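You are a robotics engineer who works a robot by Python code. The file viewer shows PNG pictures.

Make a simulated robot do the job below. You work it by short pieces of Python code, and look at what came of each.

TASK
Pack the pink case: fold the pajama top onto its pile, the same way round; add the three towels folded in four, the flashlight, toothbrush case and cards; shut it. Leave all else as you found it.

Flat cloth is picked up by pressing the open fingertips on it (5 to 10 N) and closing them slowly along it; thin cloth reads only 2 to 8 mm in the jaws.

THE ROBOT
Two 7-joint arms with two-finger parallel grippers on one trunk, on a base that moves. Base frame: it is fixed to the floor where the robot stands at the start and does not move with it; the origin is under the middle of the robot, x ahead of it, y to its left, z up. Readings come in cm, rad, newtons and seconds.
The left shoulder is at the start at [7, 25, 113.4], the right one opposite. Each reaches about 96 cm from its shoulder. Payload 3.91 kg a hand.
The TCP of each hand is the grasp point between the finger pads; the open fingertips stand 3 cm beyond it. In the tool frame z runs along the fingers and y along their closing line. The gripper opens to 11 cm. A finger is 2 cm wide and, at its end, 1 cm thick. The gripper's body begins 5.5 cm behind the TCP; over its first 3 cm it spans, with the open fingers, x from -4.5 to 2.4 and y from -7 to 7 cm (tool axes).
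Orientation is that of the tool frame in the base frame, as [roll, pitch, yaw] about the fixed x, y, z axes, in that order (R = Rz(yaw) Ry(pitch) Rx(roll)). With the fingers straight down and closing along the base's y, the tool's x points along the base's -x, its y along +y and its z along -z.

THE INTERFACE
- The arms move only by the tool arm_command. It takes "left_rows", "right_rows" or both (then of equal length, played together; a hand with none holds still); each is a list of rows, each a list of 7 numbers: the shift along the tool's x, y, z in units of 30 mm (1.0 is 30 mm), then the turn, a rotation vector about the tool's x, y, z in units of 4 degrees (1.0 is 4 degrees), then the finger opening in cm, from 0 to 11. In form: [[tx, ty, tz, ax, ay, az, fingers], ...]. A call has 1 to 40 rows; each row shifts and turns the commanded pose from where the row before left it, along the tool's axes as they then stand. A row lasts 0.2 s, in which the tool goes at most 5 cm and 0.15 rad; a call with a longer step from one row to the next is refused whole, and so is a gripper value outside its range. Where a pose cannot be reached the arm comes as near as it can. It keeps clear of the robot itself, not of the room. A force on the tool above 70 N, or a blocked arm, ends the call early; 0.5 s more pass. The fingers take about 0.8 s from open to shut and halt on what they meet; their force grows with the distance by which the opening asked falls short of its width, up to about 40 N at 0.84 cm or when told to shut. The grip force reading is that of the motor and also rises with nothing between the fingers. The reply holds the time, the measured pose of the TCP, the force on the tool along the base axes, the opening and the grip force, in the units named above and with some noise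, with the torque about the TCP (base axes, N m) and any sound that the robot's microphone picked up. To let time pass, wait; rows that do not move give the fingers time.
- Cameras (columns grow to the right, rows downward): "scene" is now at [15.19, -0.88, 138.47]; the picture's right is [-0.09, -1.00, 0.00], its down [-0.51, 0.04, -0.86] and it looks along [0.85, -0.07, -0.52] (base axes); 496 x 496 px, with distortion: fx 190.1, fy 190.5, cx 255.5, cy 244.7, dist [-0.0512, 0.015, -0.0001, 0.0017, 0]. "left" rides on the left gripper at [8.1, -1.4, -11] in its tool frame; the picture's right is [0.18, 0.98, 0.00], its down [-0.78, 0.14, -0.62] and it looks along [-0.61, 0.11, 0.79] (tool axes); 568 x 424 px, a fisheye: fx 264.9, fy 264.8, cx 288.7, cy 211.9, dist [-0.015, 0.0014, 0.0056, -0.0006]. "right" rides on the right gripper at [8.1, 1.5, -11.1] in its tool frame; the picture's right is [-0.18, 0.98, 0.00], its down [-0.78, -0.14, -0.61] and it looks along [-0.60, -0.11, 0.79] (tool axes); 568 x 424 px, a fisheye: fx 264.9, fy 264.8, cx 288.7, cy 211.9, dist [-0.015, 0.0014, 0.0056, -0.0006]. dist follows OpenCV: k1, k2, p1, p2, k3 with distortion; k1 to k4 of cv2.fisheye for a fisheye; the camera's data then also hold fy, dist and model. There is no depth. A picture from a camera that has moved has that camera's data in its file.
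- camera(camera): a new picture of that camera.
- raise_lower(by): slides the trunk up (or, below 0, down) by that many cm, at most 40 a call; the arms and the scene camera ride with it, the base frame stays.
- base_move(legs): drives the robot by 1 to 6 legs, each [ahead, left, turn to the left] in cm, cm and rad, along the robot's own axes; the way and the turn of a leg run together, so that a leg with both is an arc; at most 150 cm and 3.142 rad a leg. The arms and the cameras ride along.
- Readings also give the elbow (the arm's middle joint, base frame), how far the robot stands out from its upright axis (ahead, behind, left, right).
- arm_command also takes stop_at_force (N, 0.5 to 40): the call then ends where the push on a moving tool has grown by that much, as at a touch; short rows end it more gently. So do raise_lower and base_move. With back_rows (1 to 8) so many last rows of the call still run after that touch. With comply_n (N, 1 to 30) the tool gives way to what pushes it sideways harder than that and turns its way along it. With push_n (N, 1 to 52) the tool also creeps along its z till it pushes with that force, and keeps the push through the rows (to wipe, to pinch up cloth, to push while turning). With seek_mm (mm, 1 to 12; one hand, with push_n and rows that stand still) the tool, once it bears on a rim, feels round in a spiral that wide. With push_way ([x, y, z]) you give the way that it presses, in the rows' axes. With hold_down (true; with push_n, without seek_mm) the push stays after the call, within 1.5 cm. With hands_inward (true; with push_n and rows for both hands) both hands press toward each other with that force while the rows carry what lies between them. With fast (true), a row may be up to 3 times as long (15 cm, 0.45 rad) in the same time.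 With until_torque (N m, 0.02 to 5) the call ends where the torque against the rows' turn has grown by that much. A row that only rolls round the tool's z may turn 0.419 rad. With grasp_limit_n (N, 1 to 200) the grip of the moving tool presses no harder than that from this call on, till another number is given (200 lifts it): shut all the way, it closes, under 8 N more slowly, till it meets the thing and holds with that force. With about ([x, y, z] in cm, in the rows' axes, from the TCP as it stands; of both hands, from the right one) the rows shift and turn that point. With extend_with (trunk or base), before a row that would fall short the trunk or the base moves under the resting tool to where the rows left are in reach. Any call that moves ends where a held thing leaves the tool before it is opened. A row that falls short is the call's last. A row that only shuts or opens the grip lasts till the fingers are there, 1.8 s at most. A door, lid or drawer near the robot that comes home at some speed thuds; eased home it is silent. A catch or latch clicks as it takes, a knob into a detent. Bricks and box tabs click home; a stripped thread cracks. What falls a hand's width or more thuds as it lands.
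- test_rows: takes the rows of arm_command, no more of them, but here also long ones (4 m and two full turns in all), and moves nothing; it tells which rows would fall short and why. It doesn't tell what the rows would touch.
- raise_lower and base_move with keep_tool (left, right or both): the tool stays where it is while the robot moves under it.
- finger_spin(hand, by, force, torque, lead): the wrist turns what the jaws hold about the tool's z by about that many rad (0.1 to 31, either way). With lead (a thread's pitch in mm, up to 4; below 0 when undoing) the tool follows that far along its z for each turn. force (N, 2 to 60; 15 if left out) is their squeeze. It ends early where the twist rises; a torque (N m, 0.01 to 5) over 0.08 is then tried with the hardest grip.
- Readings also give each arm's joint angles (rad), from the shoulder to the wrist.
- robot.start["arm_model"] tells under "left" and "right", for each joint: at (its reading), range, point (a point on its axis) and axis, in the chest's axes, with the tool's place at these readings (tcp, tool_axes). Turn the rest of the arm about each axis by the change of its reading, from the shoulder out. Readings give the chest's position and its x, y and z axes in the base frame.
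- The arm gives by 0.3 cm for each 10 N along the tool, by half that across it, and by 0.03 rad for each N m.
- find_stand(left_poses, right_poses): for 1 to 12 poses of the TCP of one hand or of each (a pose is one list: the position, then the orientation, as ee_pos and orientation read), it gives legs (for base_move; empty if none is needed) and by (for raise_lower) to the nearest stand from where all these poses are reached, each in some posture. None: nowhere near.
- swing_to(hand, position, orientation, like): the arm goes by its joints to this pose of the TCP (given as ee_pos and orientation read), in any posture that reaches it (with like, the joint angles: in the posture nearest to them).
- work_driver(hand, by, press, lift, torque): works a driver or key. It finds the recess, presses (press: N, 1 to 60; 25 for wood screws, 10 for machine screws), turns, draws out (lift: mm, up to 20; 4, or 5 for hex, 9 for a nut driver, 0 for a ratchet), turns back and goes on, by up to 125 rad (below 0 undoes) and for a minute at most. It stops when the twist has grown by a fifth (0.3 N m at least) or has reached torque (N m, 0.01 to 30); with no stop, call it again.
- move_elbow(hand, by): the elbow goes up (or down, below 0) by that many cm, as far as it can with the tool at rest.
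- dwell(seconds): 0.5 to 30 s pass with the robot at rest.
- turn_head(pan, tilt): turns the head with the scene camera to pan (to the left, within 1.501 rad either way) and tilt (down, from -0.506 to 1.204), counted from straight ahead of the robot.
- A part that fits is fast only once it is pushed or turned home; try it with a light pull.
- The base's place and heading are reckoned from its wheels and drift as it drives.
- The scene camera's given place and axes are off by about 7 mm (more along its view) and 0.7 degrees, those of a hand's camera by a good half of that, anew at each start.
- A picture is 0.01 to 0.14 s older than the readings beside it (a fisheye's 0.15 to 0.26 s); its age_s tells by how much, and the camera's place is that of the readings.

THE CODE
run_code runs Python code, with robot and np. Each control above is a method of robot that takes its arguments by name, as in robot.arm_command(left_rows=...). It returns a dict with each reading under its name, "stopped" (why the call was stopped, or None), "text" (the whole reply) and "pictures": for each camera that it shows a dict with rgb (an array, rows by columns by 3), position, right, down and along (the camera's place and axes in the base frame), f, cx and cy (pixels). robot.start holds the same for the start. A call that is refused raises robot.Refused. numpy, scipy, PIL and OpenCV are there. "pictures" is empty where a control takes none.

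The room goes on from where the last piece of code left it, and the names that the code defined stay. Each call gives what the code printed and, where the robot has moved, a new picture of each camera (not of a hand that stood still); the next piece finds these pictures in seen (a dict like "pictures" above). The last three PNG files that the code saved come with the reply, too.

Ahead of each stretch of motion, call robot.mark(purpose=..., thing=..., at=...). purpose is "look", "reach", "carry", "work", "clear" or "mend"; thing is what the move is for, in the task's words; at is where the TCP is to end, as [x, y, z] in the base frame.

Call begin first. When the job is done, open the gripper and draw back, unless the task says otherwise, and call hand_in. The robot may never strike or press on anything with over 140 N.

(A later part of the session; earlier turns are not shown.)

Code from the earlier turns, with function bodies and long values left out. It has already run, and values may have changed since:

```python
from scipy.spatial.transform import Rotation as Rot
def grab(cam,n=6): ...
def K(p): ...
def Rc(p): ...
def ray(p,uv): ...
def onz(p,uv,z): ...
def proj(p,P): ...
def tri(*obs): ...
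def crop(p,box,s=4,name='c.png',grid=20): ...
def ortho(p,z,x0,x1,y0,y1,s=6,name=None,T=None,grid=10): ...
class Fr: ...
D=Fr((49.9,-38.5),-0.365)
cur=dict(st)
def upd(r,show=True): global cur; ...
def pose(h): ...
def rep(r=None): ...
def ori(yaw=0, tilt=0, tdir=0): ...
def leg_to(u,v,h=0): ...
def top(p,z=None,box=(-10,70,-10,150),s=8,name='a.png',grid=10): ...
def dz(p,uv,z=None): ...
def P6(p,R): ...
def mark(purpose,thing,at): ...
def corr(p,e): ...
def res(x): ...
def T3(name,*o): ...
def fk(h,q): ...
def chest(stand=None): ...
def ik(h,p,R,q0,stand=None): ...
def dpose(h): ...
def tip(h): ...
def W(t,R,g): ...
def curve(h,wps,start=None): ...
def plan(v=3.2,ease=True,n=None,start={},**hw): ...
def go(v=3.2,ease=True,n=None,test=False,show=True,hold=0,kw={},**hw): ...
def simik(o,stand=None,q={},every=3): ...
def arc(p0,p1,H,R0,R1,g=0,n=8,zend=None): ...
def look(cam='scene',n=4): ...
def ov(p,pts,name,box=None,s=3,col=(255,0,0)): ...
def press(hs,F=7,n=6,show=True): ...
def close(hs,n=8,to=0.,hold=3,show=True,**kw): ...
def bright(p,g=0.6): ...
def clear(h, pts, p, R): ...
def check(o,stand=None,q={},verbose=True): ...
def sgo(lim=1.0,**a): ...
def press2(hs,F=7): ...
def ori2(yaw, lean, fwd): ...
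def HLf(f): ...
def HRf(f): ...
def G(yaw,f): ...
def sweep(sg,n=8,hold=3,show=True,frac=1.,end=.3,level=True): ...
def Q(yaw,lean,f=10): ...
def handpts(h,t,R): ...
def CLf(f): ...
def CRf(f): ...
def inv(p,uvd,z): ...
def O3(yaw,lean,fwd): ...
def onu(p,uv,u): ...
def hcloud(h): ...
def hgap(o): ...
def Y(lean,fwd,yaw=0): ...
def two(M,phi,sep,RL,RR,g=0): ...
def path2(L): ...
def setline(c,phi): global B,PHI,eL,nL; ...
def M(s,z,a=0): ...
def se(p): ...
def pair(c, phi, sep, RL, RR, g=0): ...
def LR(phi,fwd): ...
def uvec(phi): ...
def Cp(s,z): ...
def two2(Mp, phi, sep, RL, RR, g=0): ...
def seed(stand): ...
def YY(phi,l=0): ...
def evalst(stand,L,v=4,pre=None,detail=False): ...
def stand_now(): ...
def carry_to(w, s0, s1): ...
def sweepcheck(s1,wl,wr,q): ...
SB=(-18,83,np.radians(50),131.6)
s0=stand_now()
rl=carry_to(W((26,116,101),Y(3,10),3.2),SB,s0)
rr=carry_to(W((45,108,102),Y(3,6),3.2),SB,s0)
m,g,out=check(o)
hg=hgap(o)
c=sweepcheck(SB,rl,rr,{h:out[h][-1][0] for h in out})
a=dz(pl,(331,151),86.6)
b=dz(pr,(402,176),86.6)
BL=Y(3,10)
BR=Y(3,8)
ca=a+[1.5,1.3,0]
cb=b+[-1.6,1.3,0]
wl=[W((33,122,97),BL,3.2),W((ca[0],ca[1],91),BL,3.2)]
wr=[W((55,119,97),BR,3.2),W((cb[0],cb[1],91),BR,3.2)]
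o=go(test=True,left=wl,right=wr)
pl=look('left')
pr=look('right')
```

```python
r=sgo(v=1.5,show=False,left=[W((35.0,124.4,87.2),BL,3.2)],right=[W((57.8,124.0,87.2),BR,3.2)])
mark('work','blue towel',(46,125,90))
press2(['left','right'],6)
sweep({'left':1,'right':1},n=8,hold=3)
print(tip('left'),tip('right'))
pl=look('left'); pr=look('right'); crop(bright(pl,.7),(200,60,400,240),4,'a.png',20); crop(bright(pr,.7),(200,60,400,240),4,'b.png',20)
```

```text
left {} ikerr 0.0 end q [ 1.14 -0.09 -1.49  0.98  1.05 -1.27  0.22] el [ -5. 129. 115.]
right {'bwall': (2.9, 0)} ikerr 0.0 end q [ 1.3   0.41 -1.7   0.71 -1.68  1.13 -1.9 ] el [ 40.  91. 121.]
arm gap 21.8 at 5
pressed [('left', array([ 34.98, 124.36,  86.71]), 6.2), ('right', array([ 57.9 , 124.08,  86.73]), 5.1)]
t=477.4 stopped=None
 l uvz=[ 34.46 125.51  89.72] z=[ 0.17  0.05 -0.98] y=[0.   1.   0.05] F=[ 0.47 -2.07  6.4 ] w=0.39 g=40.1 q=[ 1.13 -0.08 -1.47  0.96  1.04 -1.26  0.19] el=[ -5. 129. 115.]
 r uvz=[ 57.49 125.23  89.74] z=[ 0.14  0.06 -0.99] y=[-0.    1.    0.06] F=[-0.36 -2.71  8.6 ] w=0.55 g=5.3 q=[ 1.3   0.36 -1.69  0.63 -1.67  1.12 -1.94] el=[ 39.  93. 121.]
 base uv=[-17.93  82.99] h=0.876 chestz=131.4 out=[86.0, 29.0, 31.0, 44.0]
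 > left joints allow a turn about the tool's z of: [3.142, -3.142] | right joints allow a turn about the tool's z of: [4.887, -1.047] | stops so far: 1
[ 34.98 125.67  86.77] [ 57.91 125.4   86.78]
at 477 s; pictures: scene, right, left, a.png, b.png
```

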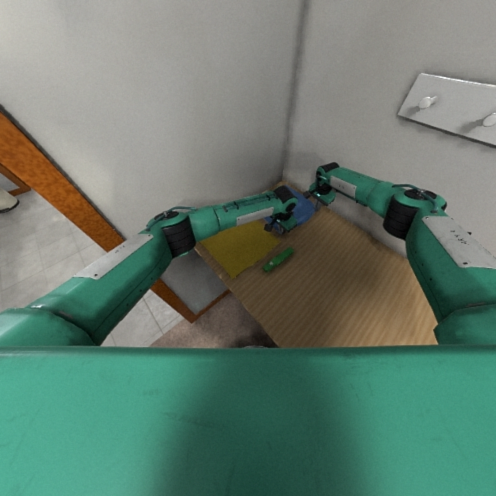

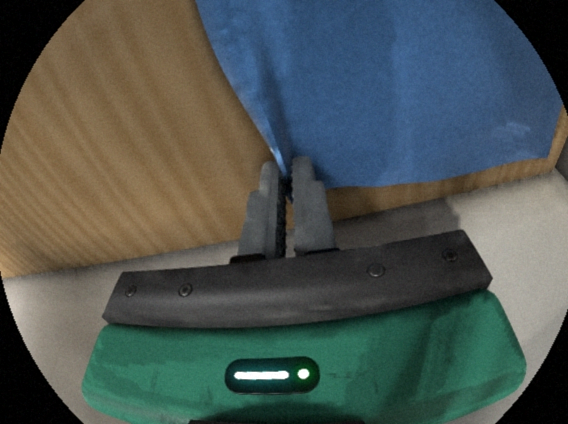

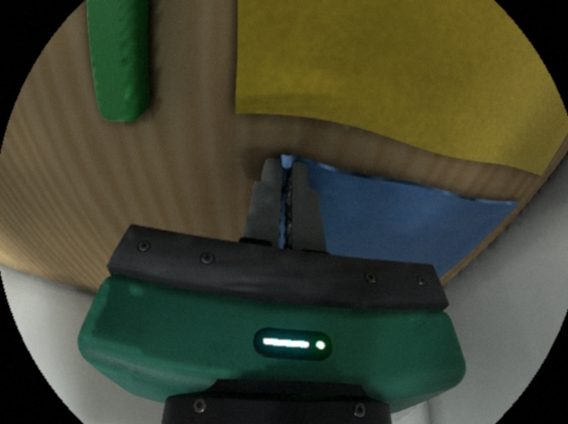

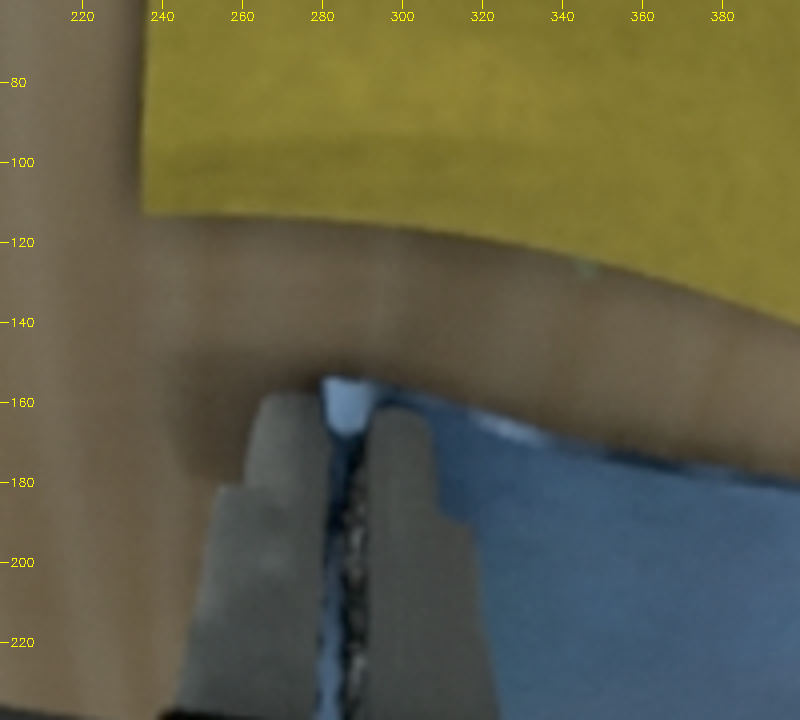

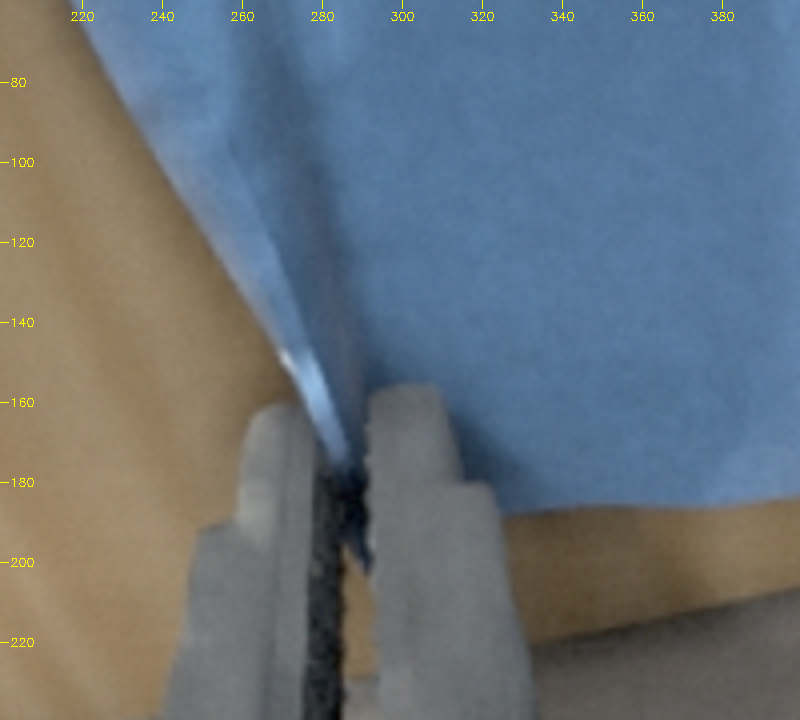

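```python
tl,tr=tip('left'),tip('right'); sep=np.linalg.norm(tl-tr); print(sep)
fl,fr=10,8
L=[two2((46.4,125.5,90),-.7,sep,*YY(0,3)),two2((46.4,125,100),-.7,sep,*YY(0,2)),two2((46,122,109),0,sep,*YY(0,1)),two2((40,117,116),0,sep,*YY(0)),two2((29,112,119.5),0,sep,*YY(0))]
o=go(v=2.6,test=True,**path2(L)); m,g,out=check(o)
SF=(-24,81,0,131.4)
c=sweepcheck(SF,*L[-1],{h:out[h][-1][0] for h in out})
print([carry_to(w,stand_now(),SF)[0] for w in L[-1]])
if c>2 and m>1.5:
    mark('carry','blue towel',(29,112,122))
    sgo(v=2.6,**path2(L))
    ps=look('scene'); crop(bright(ps,.8),(200,110,400,310),5,'a.png')
```

```text
22.935384873245958
20 rows; every row is in reach
left {'lwall': (6.6, 20)} ikerr 0.0 end q [ 1.43  0.13 -1.17  1.91  1.42 -1.86  0.83] el [ -9. 137. 127.]
right {'bwall': (2.8, 0)} ikerr 0.0 end q [ 1.8   0.82 -1.62  1.78 -1.53  1.69 -1.32] el [ 45.  76. 138.]
arm gap 21.4 at 0
drive {'leftlwall': (6.9, np.float64(0.0))}
[array([ 20.66,  72.73, 122.45]), array([ 35.41,  55.03, 122.47])]
left {'lwall': (6.6, 20)} ikerr 0.0 end q [ 1.43  0.13 -1.17  1.91  1.42 -1.86  0.83] el [ -9. 137. 127.]
right {'bwall': (2.8, 0)} ikerr 0.0 end q [ 1.8   0.82 -1.62  1.78 -1.53  1.69 -1.32] el [ 45.  76. 138.]
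arm gap 21.4 at 0
t=481.9 stopped=None
 l uvz=[ 17.04 112.27 122.16] z=[ 0.17  0.   -0.99] y=[-0.01  1.    0.  ] F=[0.15 0.16 0.3 ] w=0.39 g=40.0 q=[ 1.53  0.17 -1.27  1.93  1.5  -1.74  0.86] el=[-11. 138. 130.]
 r uvz=[ 39.89 112.1  122.06] z=[ 0.14 -0.   -0.99] y=[-0.  1. -0.] F=[ 0.16 -0.15 -0.5 ] w=0.55 g=5.0 q=[ 1.8   0.82 -1.62  1.8  -1.53  1.69 -1.3 ] el=[ 45.  76. 138.]
 base uv=[-17.93  82.99] h=0.876 chestz=131.4 out=[64.0, 29.0, 37.0, 60.0]
 > left joints allow a turn about the tool's z of: [3.84, -2.094] | right joints allow a turn about the tool's z of: [4.189, -1.571] | the right forearm leant on something, up to 15 N | stops so far: 1
at 483 s; pictures: scene, right, left, a.png
```

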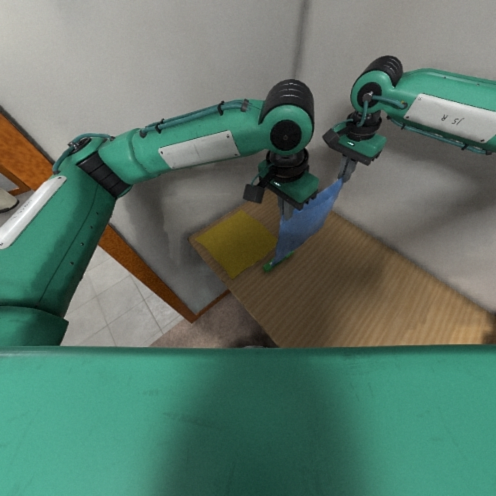

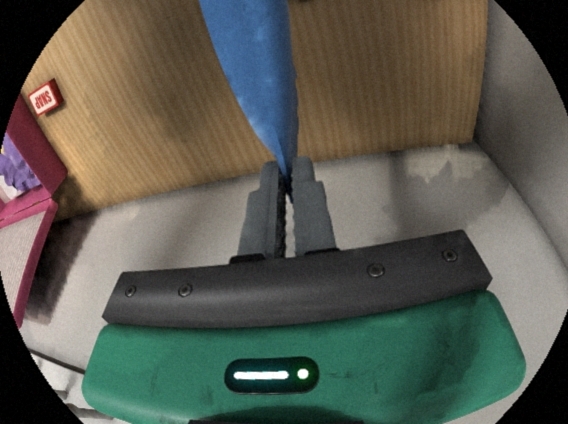

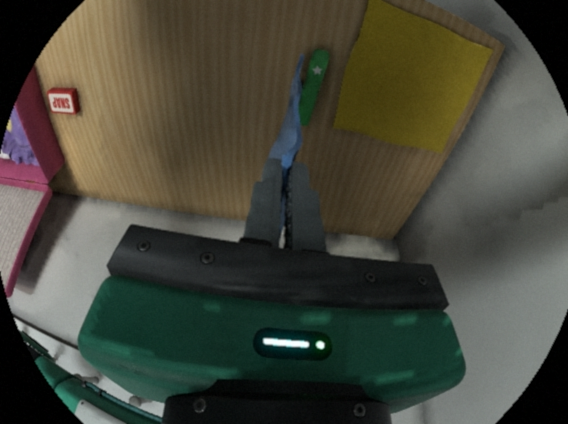

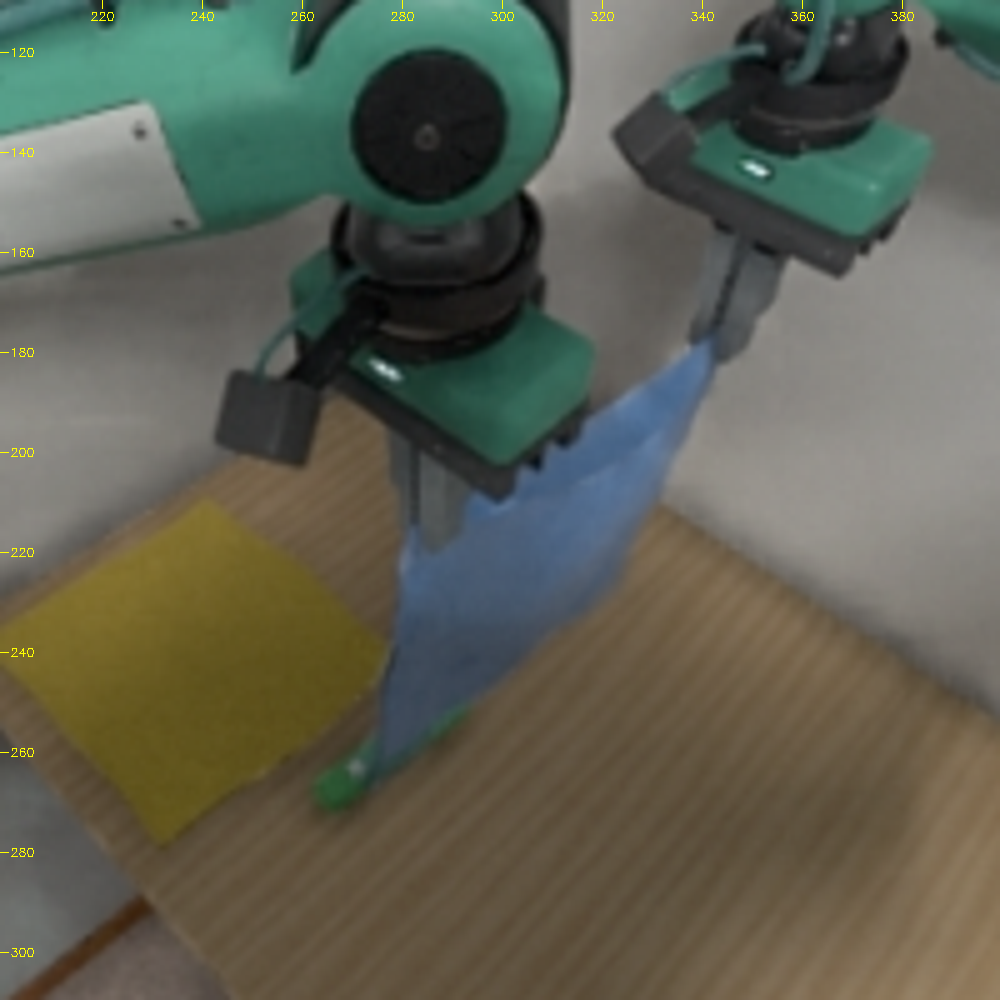

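```python
clear0=clear
def clear(h,pts,p,R):
    d=clear0(h,pts,p,R)
    arm=np.vstack([np.linspace(pts[1],pts[3],8),np.linspace(pts[3],pts[5],16),np.linspace(pts[5],p,6)[:4]])
    lo=np.array([54,40,131]); hi=np.array([70,108,141])
    d['pegs']=float(np.linalg.norm(np.maximum(0,np.maximum(lo-arm,arm-hi)),axis=1).min()-6)
    return d
print([round(clear('right',x[2],x[3],R)['pegs'],1) for x,R in zip(out['right'],o['right']['R'])])
wl=(*dpose('left'),0); wr=(*dpose('right'),0)
c=sweepcheck(SF,wl,wr,{h:np.array(cur[h+'_joint angles']) for h in('left','right')})
if c>2:
    mark('carry','blue towel',(28,64,122))
    r=upd(robot.base_move(legs=[leg_to(*SF[:3])]))
    print(tip('left'),tip('right'))
    ps=look('scene'); crop(bright(ps,.8),(200,110,400,310),5,'a.png')
```

```text
[11.7, 11.0, 9.7, 7.9, 6.1, 4.3, 2.6, 1.0, -0.6, -1.8, -2.3, -2.3, -1.7, -0.8, 0.4, 1.6, 2.8, 2.8, 2.7, 2.7, 2.7]
drive {'leftlwall': (5.7, np.float64(0.0)), 'rightpegs': (2.8, np.float64(0.0))}
t=486.0 stopped=None
 l uvz=[ 20.96  73.02 122.15] z=[ 0.11 -0.13 -0.99] y=[ 0.77  0.64 -0.  ] F=[0.19 0.07 0.3 ] w=0.37 g=39.9 q=[ 1.53  0.17 -1.27  1.92  1.5  -1.74  0.85] el=[ 23. 111. 131.]
 r uvz=[ 35.43  55.43 122.04] z=[ 0.09 -0.11 -0.99] y=[ 0.77  0.64 -0.  ] F=[-0.09 -0.04 -0.7 ] w=0.55 g=4.6 q=[ 1.8   0.82 -1.62  1.8  -1.53  1.69 -1.3 ] el=[ 11.  28. 138.]
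 base uv=[-23.6   81.14] h=-0.001 chestz=131.4 out=[65.0, 29.0, 37.0, 60.0]
 > stops so far: 1
[ 21.28  72.62 119.19] [ 35.7   55.09 119.07]
at 487 s; pictures: scene, right, left, a.png
```

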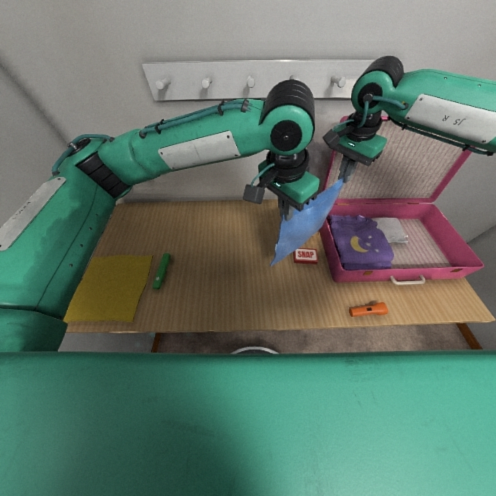

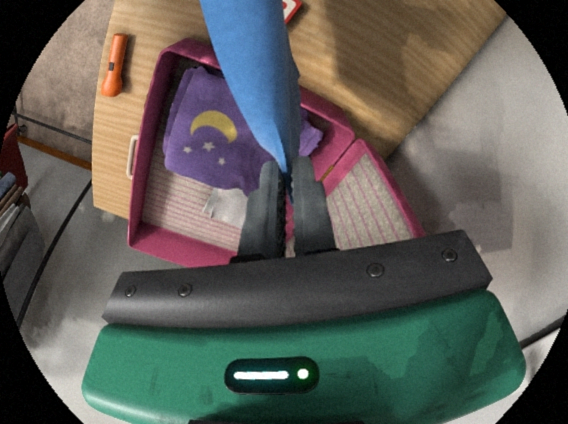

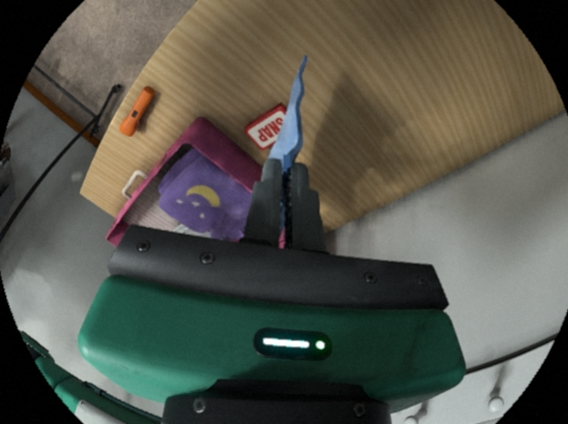

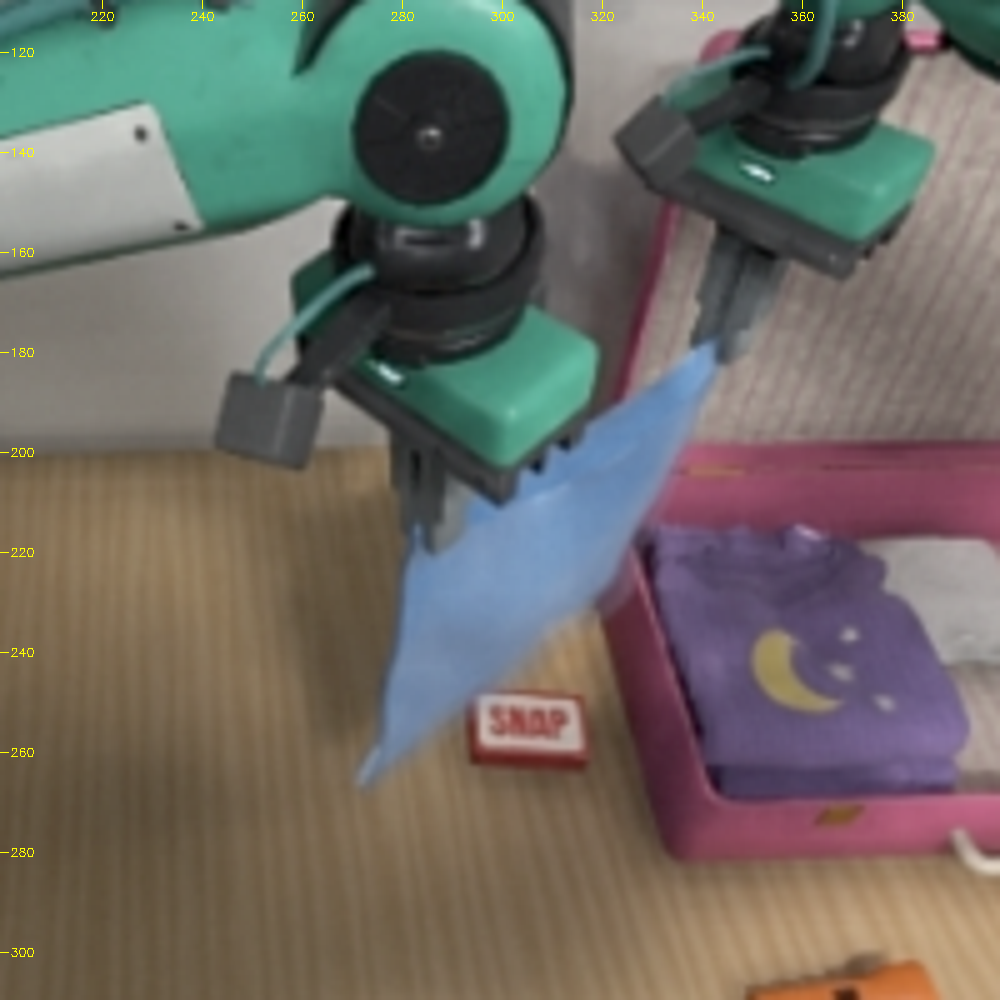

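```python
pl=look('left',2); ps=look('scene',2); T3('bl',(ps,(272,267)),(pl,(305,56)))
PH=-45; setline((23.6,84.6),PH); sep=23.1
L=[two2((26.5,74,118),-48,sep,*YY(-48)),two2(M(-1,114),PH,sep,*YY(PH))]+[two2(M(s,z),PH,sep,*YY(PH)) for s,z in [(1,111),(3,108),(7,104),(11.5,99.5),(16.2,95),(14.5,94.4),(11.2,94.5),(7.5,92.8)]]
o=go(v=1.8,test=True,**path2(L)); m,g,out=check(o); hgap(o)
mark('work','blue towel',M(7.5,96))
r=sgo(v=1.8,**path2(L))
ps=look('scene'); pl=look('left'); pr=look('right')
top(ps,86.7,(5,55,62,112),20,'a.png',5); top(pl,86.7,(5,55,62,112),20,'b.png',5); top(pr,86.7,(5,55,62,112),20,'c.png',5)
```

```text
bl [21.63 74.19 93.1 ] [0.32, 0.32]
34 rows; every row is in reach
left {'lwall': (5.3, 27)} ikerr 0.0 end q [ 1.01  0.89 -1.45  2.19  1.02 -1.36  0.52] el [  6. 136. 117.]
right {} ikerr 0.0 end q [ 1.43  0.18 -1.82  1.42 -1.8   1.35 -1.06] el [ 22.  51. 125.]
arm gap 22.5 at 0
hand gap min 7.4 at 0; end 7.9
left {'lwall': (5.3, 27)} ikerr 0.0 end q [ 1.01  0.89 -1.45  2.19  1.02 -1.36  0.52] el [  6. 136. 117.]
right {} ikerr 0.0 end q [ 1.43  0.18 -1.82  1.42 -1.8   1.35 -1.06] el [ 22.  51. 125.]
arm gap 22.5 at 0
t=496.3 stopped=None
 l uvz=[20.33 98.67 95.78] z=[ 0.12 -0.13 -0.98] y=[ 0.71  0.71 -0.  ] F=[ 1.26 -1.34  0.3 ] w=0.37 g=40.1 q=[ 1.04  0.9  -1.48  2.2   1.02 -1.35  0.54] el=[  6. 136. 118.]
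 r uvz=[36.74 82.2  95.78] z=[ 0.1  -0.1  -0.99] y=[ 0.7   0.71 -0.  ] F=[-1.41  1.17 -0.4 ] w=0.55 g=4.8 q=[ 1.43  0.18 -1.81  1.44 -1.81  1.36 -1.05] el=[ 22.  51. 125.]
 base uv=[-23.6   81.15] h=-0.001 chestz=131.4 out=[66.0, 29.0, 62.0, 38.0]
 > left joints allow a turn about the tool's z of: [3.84, -3.142] | right joints allow a turn about the tool's z of: [4.538, -1.92] | stops so far: 1
at 497 s; pictures: scene, right, left, a.png, b.png, c.png
```

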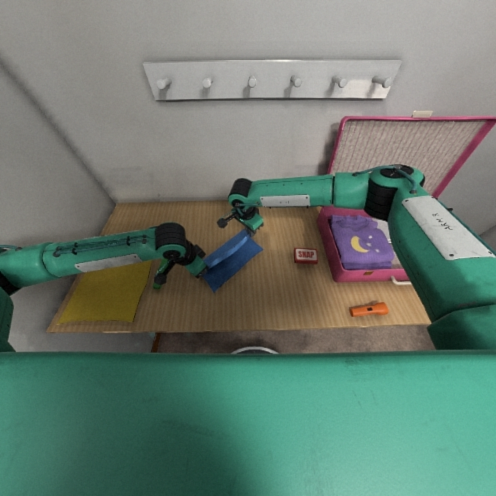

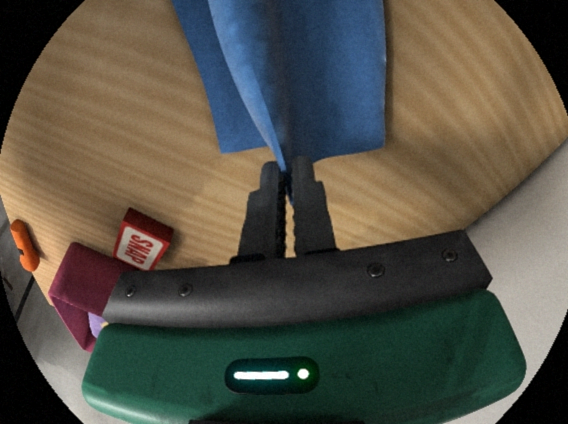

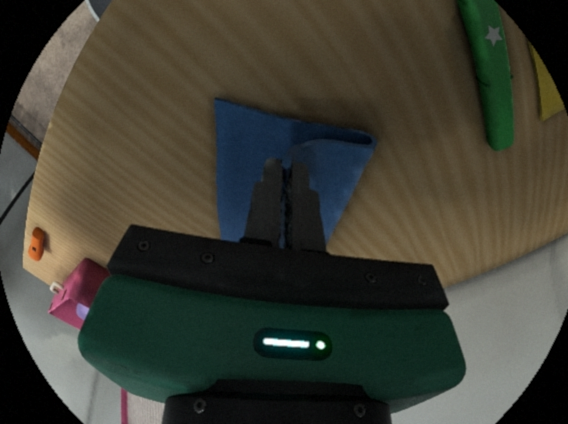

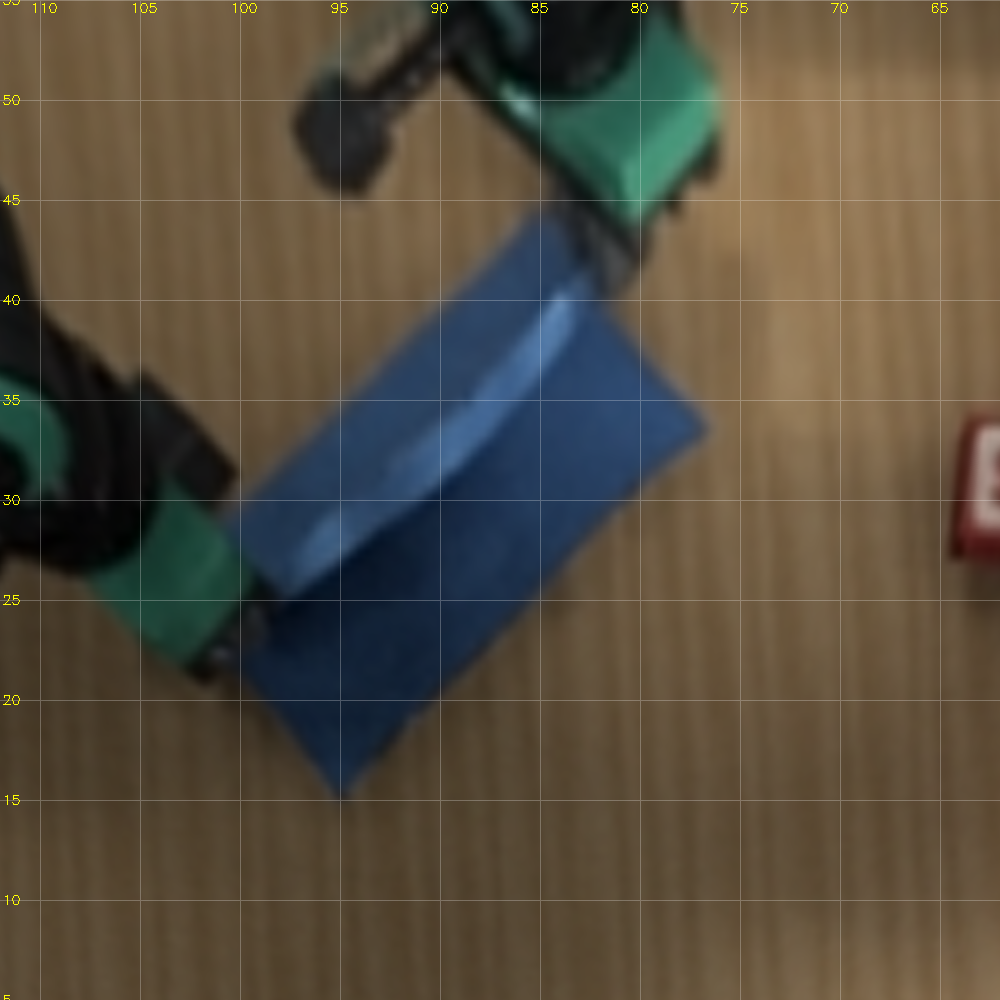

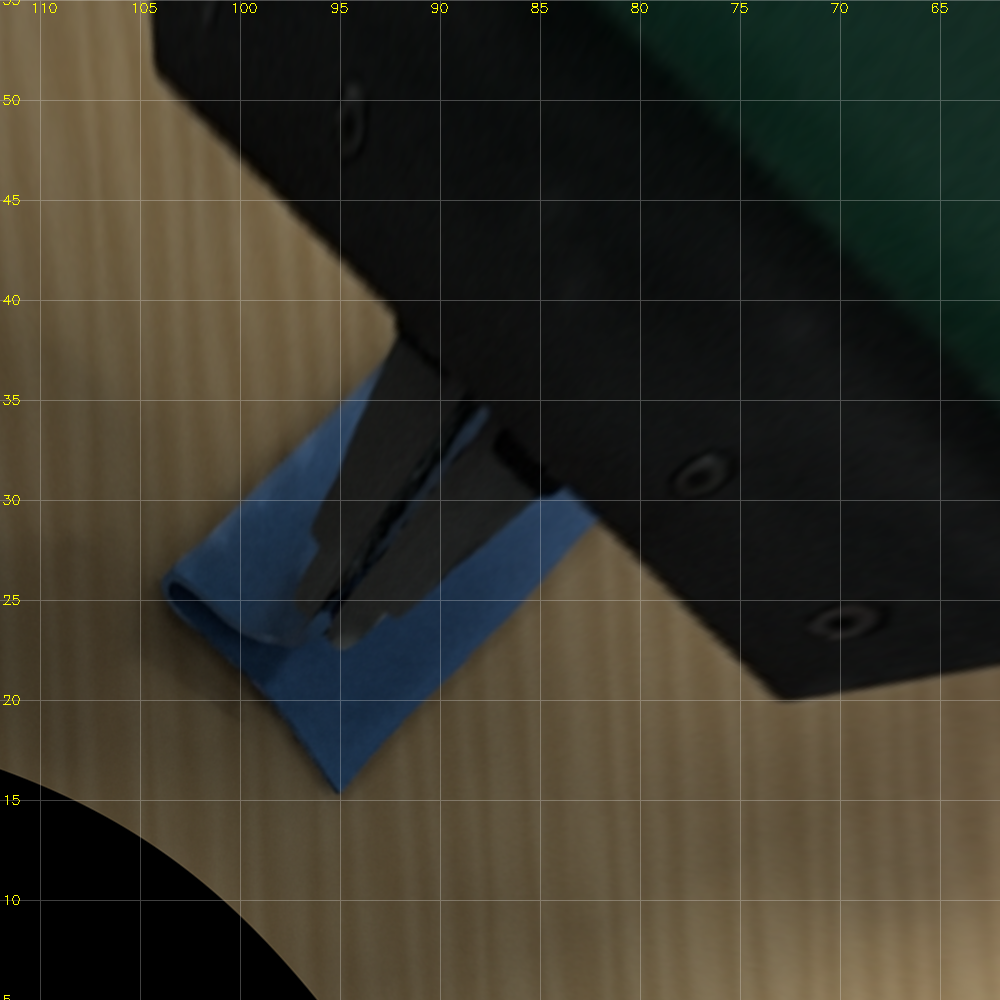

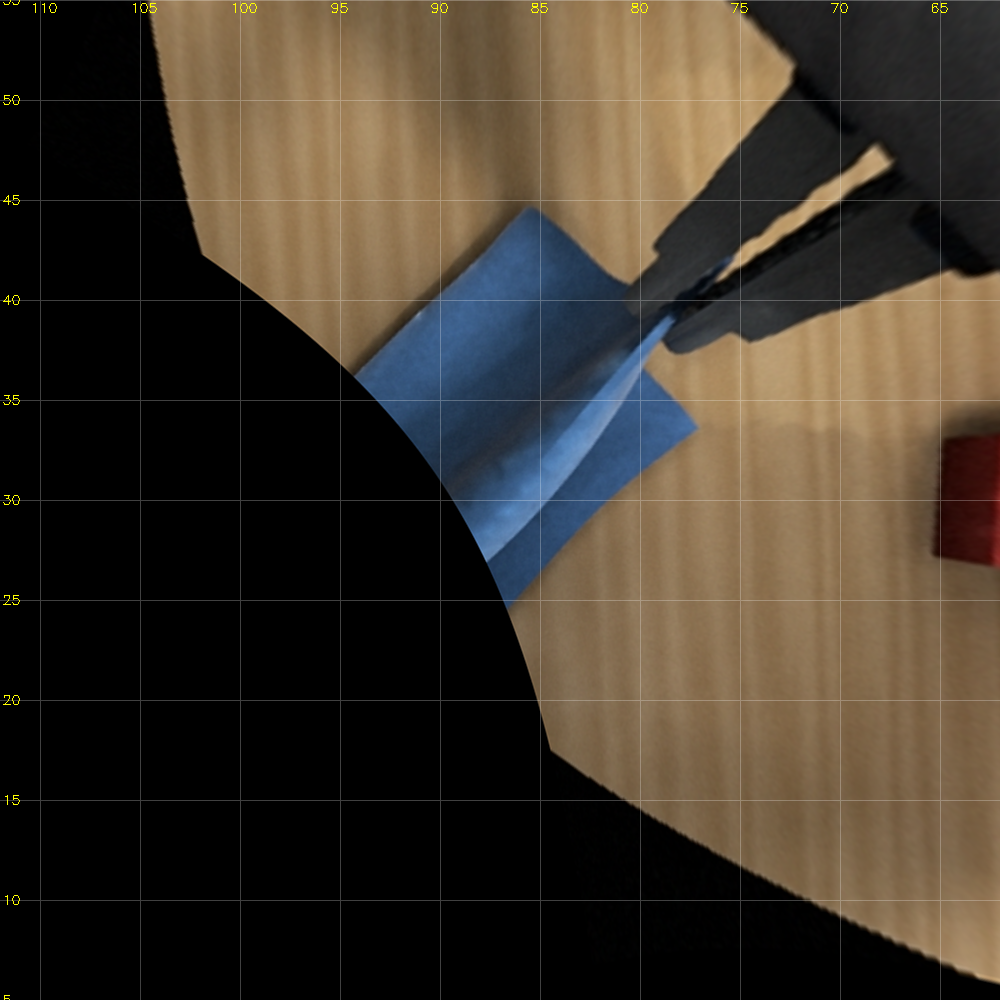

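```python
PH=-44.4; setline((24.45,86.05),PH); sep=22.95
L=[two2(M(4,90.5,.15),PH,sep,*YY(PH,9)),two2(M(2.3,88.1,.15),PH,sep,*YY(PH,18))]
r=sgo(v=1.4,show=False,**path2(L))
mark('clear','blue towel',M(-1,96))
close(['left','right'],n=4,to=2.2,hold=1,show=False)
L=[two2(M(1.1,89.6,.15),PH,sep,*YY(PH,18),2.4),two2(M(0.5,93.5,.15),PH,sep,*YY(PH,12),2.6)]
r=sgo(v=1.5,**path2(L))
ps=look('scene'); pl=look('left'); pr=look('right')
top(ps,86.9,(5,55,62,112),20,'a.png',5); top(pl,86.9,(5,55,62,112),20,'b.png',5); top(pr,86.9,(5,55,62,112),20,'c.png',5)
```

```text
left {'lwall': (7.4, 0), 'desk': (7.0, 9)} ikerr 0.0 end q [ 0.95  0.7  -1.65  2.23  0.56 -1.6   0.79] el [  9. 130. 113.]
right {'desk': (7.1, 9)} ikerr 0.0 end q [ 1.32  0.38 -1.85  1.7  -2.2   1.08 -0.81] el [ 20.  43. 122.]
arm gap 22.8 at 6
left {'desk': (7.0, 0)} ikerr 0.0 end q [ 1.02  0.72 -1.56  2.32  0.75 -1.63  0.8 ] el [ 10. 131. 115.]
right {'desk': (7.0, 0)} ikerr 0.0 end q [ 1.43  0.39 -1.84  1.77 -2.02  1.2  -0.85] el [ 20.  43. 126.]
arm gap 22.8 at 3
t=507.2 stopped=None
 l uvz=[15.86 94.29 96.42] z=[ 0.28  0.03 -0.96] y=[0.68 0.7  0.22] F=[ 0.07 -0.19  0.6 ] w=2.53 g=0.1 q=[ 1.02  0.71 -1.57  2.33  0.74 -1.64  0.81] el=[ 10. 131. 115.]
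 r uvz=[32.41 78.17 96.46] z=[ 0.24  0.05 -0.97] y=[0.68 0.7  0.2 ] F=[-0.32 -0.01 -0.5 ] w=2.55 g=0.0 q=[ 1.44  0.39 -1.84  1.77 -2.02  1.22 -0.85] el=[ 20.  42. 126.]
 base uv=[-23.6   81.15] h=-0.001 chestz=131.4 out=[60.0, 29.0, 57.0, 46.0]
 > left joints allow a turn about the tool's z of: [4.363, -2.793] | right joints allow a turn about the tool's z of: [4.538, -2.269] | stops so far: 1
at 507 s; pictures: scene, right, left, a.png, b.png, c.png
```

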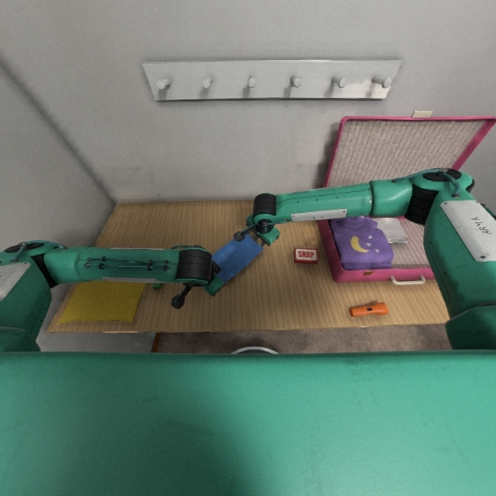

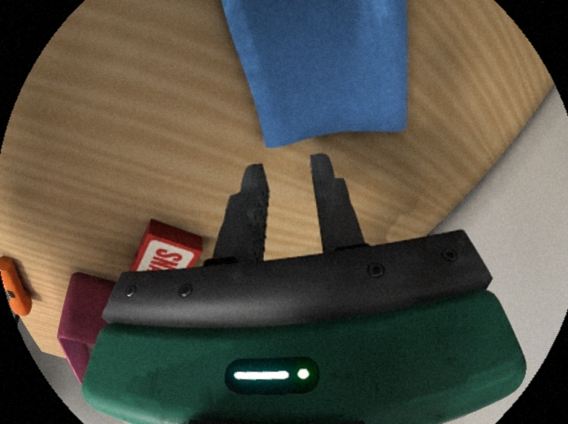

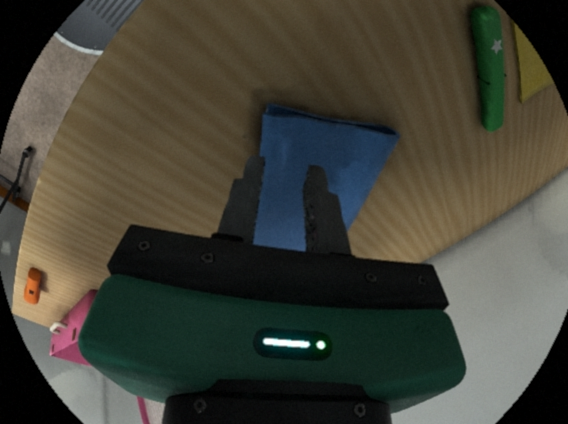

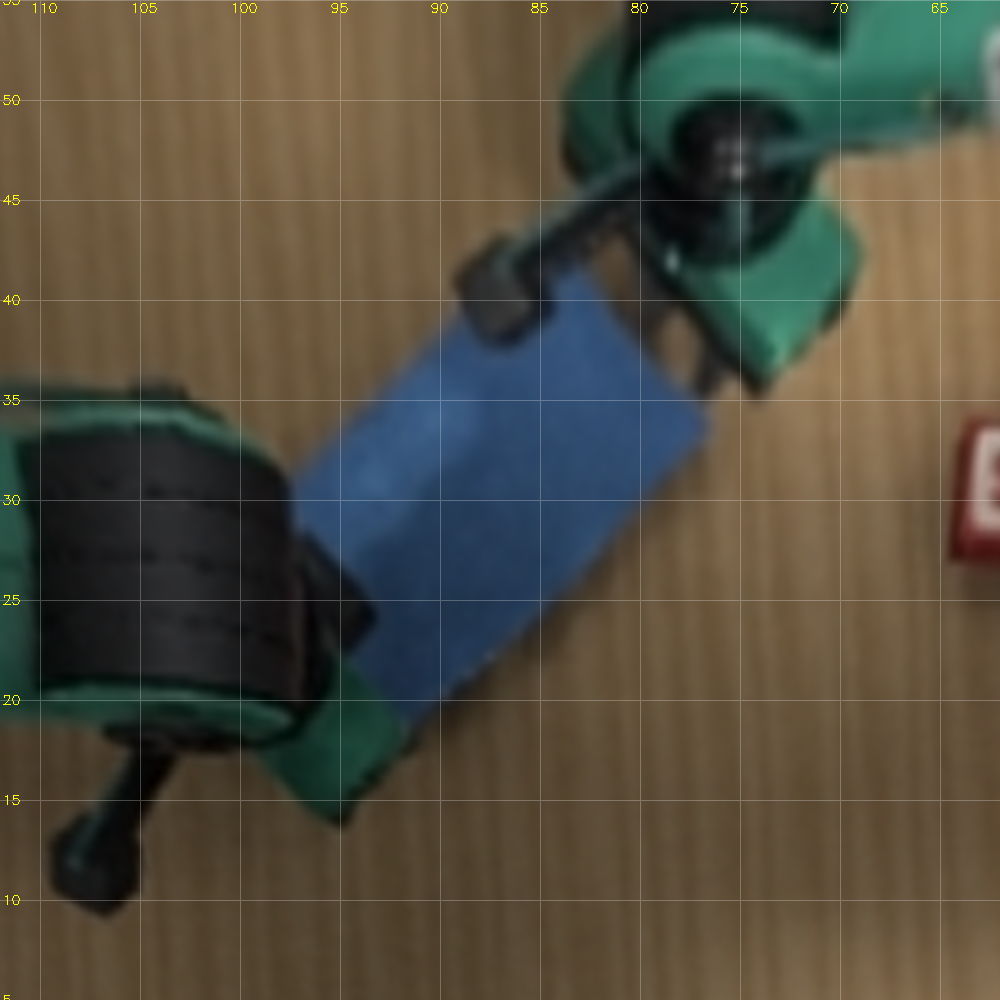

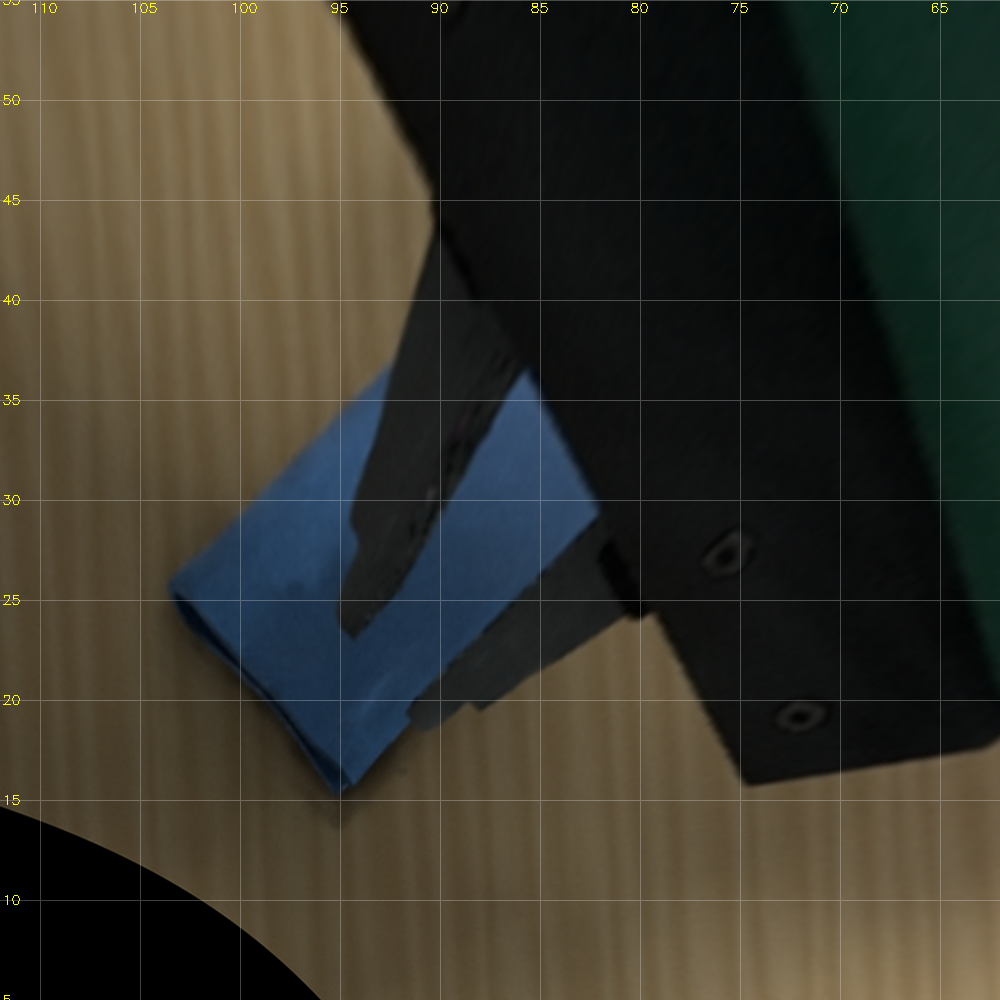

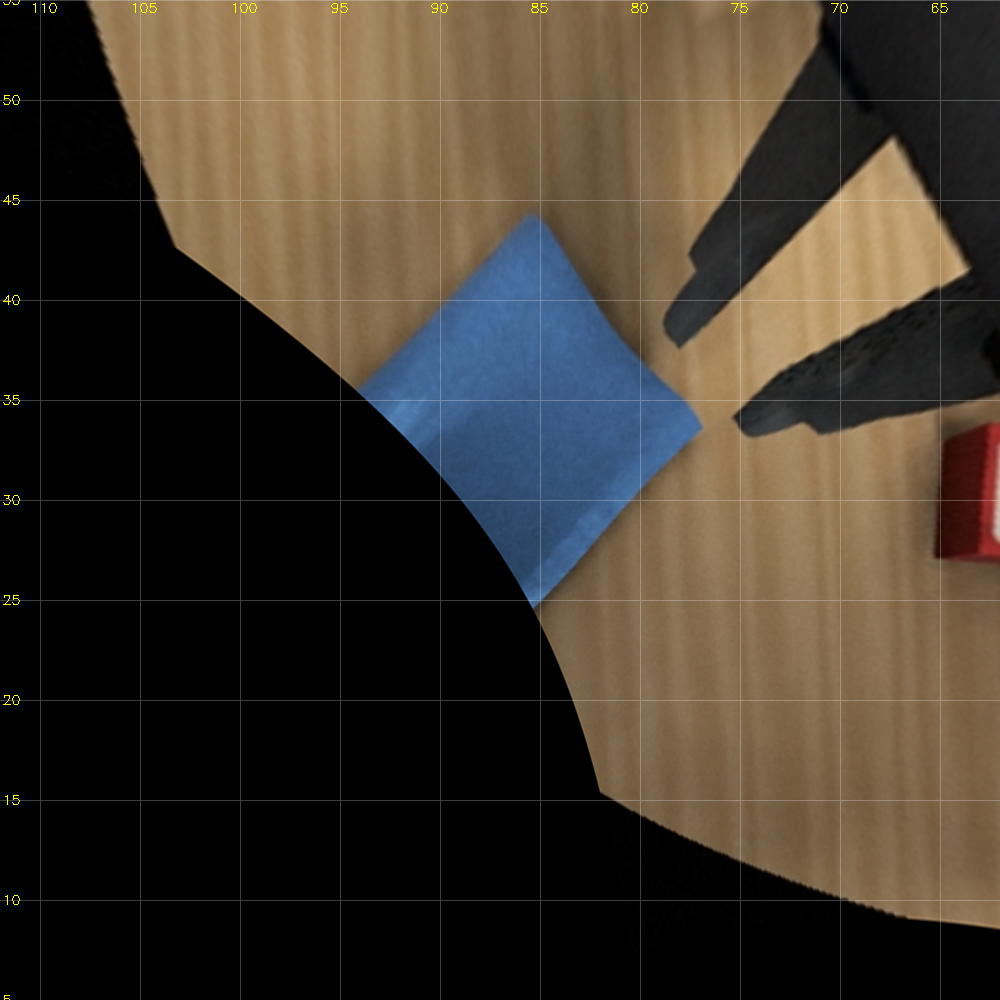

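```python
ph=-50; far=np.array([38.75,81.35,0]); e=uvec(ph)
hov=pair(far-e*1.6+[0,0,92.5],ph,10.6,*LR(ph,-6),3.4)
L=[(W((28,100,97),O3(-5,-10,5),3.2),W((31,76,95.5),O3(-12,20,2),3.2)),(W((40,92,96),O3(-38,-16,-3),3.4),W((32.5,77,94.5),O3(-42,25,-4),3.4)),hov]
o=go(test=True,**path2(L)); check(o); hg=hgap(o)
if hg>3:
    mark('reach','blue towel',far+[0,0,95])
    sgo(**path2(L))
    pl=look('left'); pr=look('right')
    top(bright(pl,.7),86.9,(28,50,70,92),40,'b.png',1); top(bright(pr,.7),86.9,(28,50,70,92),40,'c.png',1)
```

```text
20 rows; every row is in reach
left {'lwall': (6.3, 7)} ikerr 0.0 end q [ 1.28  0.22 -1.52  1.    1.62 -1.53 -1.67] el [ 21. 113. 120.]
right {} ikerr 0.0 end q [ 1.14  0.54 -1.54  1.8  -2.14  1.05  0.65] el [ 15.  37. 117.]
arm gap 12.7 at 20
hand gap min 5.3 at 20; end 5.3
left {'lwall': (6.3, 7)} ikerr 0.0 end q [ 1.28  0.22 -1.52  1.    1.62 -1.53 -1.67] el [ 21. 113. 120.]
right {} ikerr 0.0 end q [ 1.14  0.54 -1.54  1.8  -2.14  1.05  0.65] el [ 15.  37. 117.]
arm gap 12.7 at 20
t=512.3 stopped=None
 l uvz=[42.68 86.15 95.21] z=[-0.29 -0.11 -0.95] y=[ 0.64 -0.76 -0.11] F=[-0.02 -0.22  0.5 ] w=3.45 g=0.0 q=[ 1.28  0.23 -1.53  1.01  1.64 -1.53 -1.66] el=[ 21. 113. 120.]
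 r uvz=[32.88 78.18 95.19] z=[ 0.27  0.35 -0.9 ] y=[ 0.64 -0.76 -0.11] F=[-0.21 -0.29 -0.3 ] w=3.45 g=0.0 q=[ 1.15  0.55 -1.55  1.82 -2.15  1.05  0.67] el=[ 15.  37. 117.]
 base uv=[-23.6   81.15] h=-0.001 chestz=131.4 out=[78.0, 29.0, 40.0, 51.0]
 > left joints allow a turn about the tool's z of: [1.222, -4.712] | right joints allow a turn about the tool's z of: [3.142, -4.363] | stops so far: 1
at 512 s; pictures: scene, right, left, b.png, c.png
```

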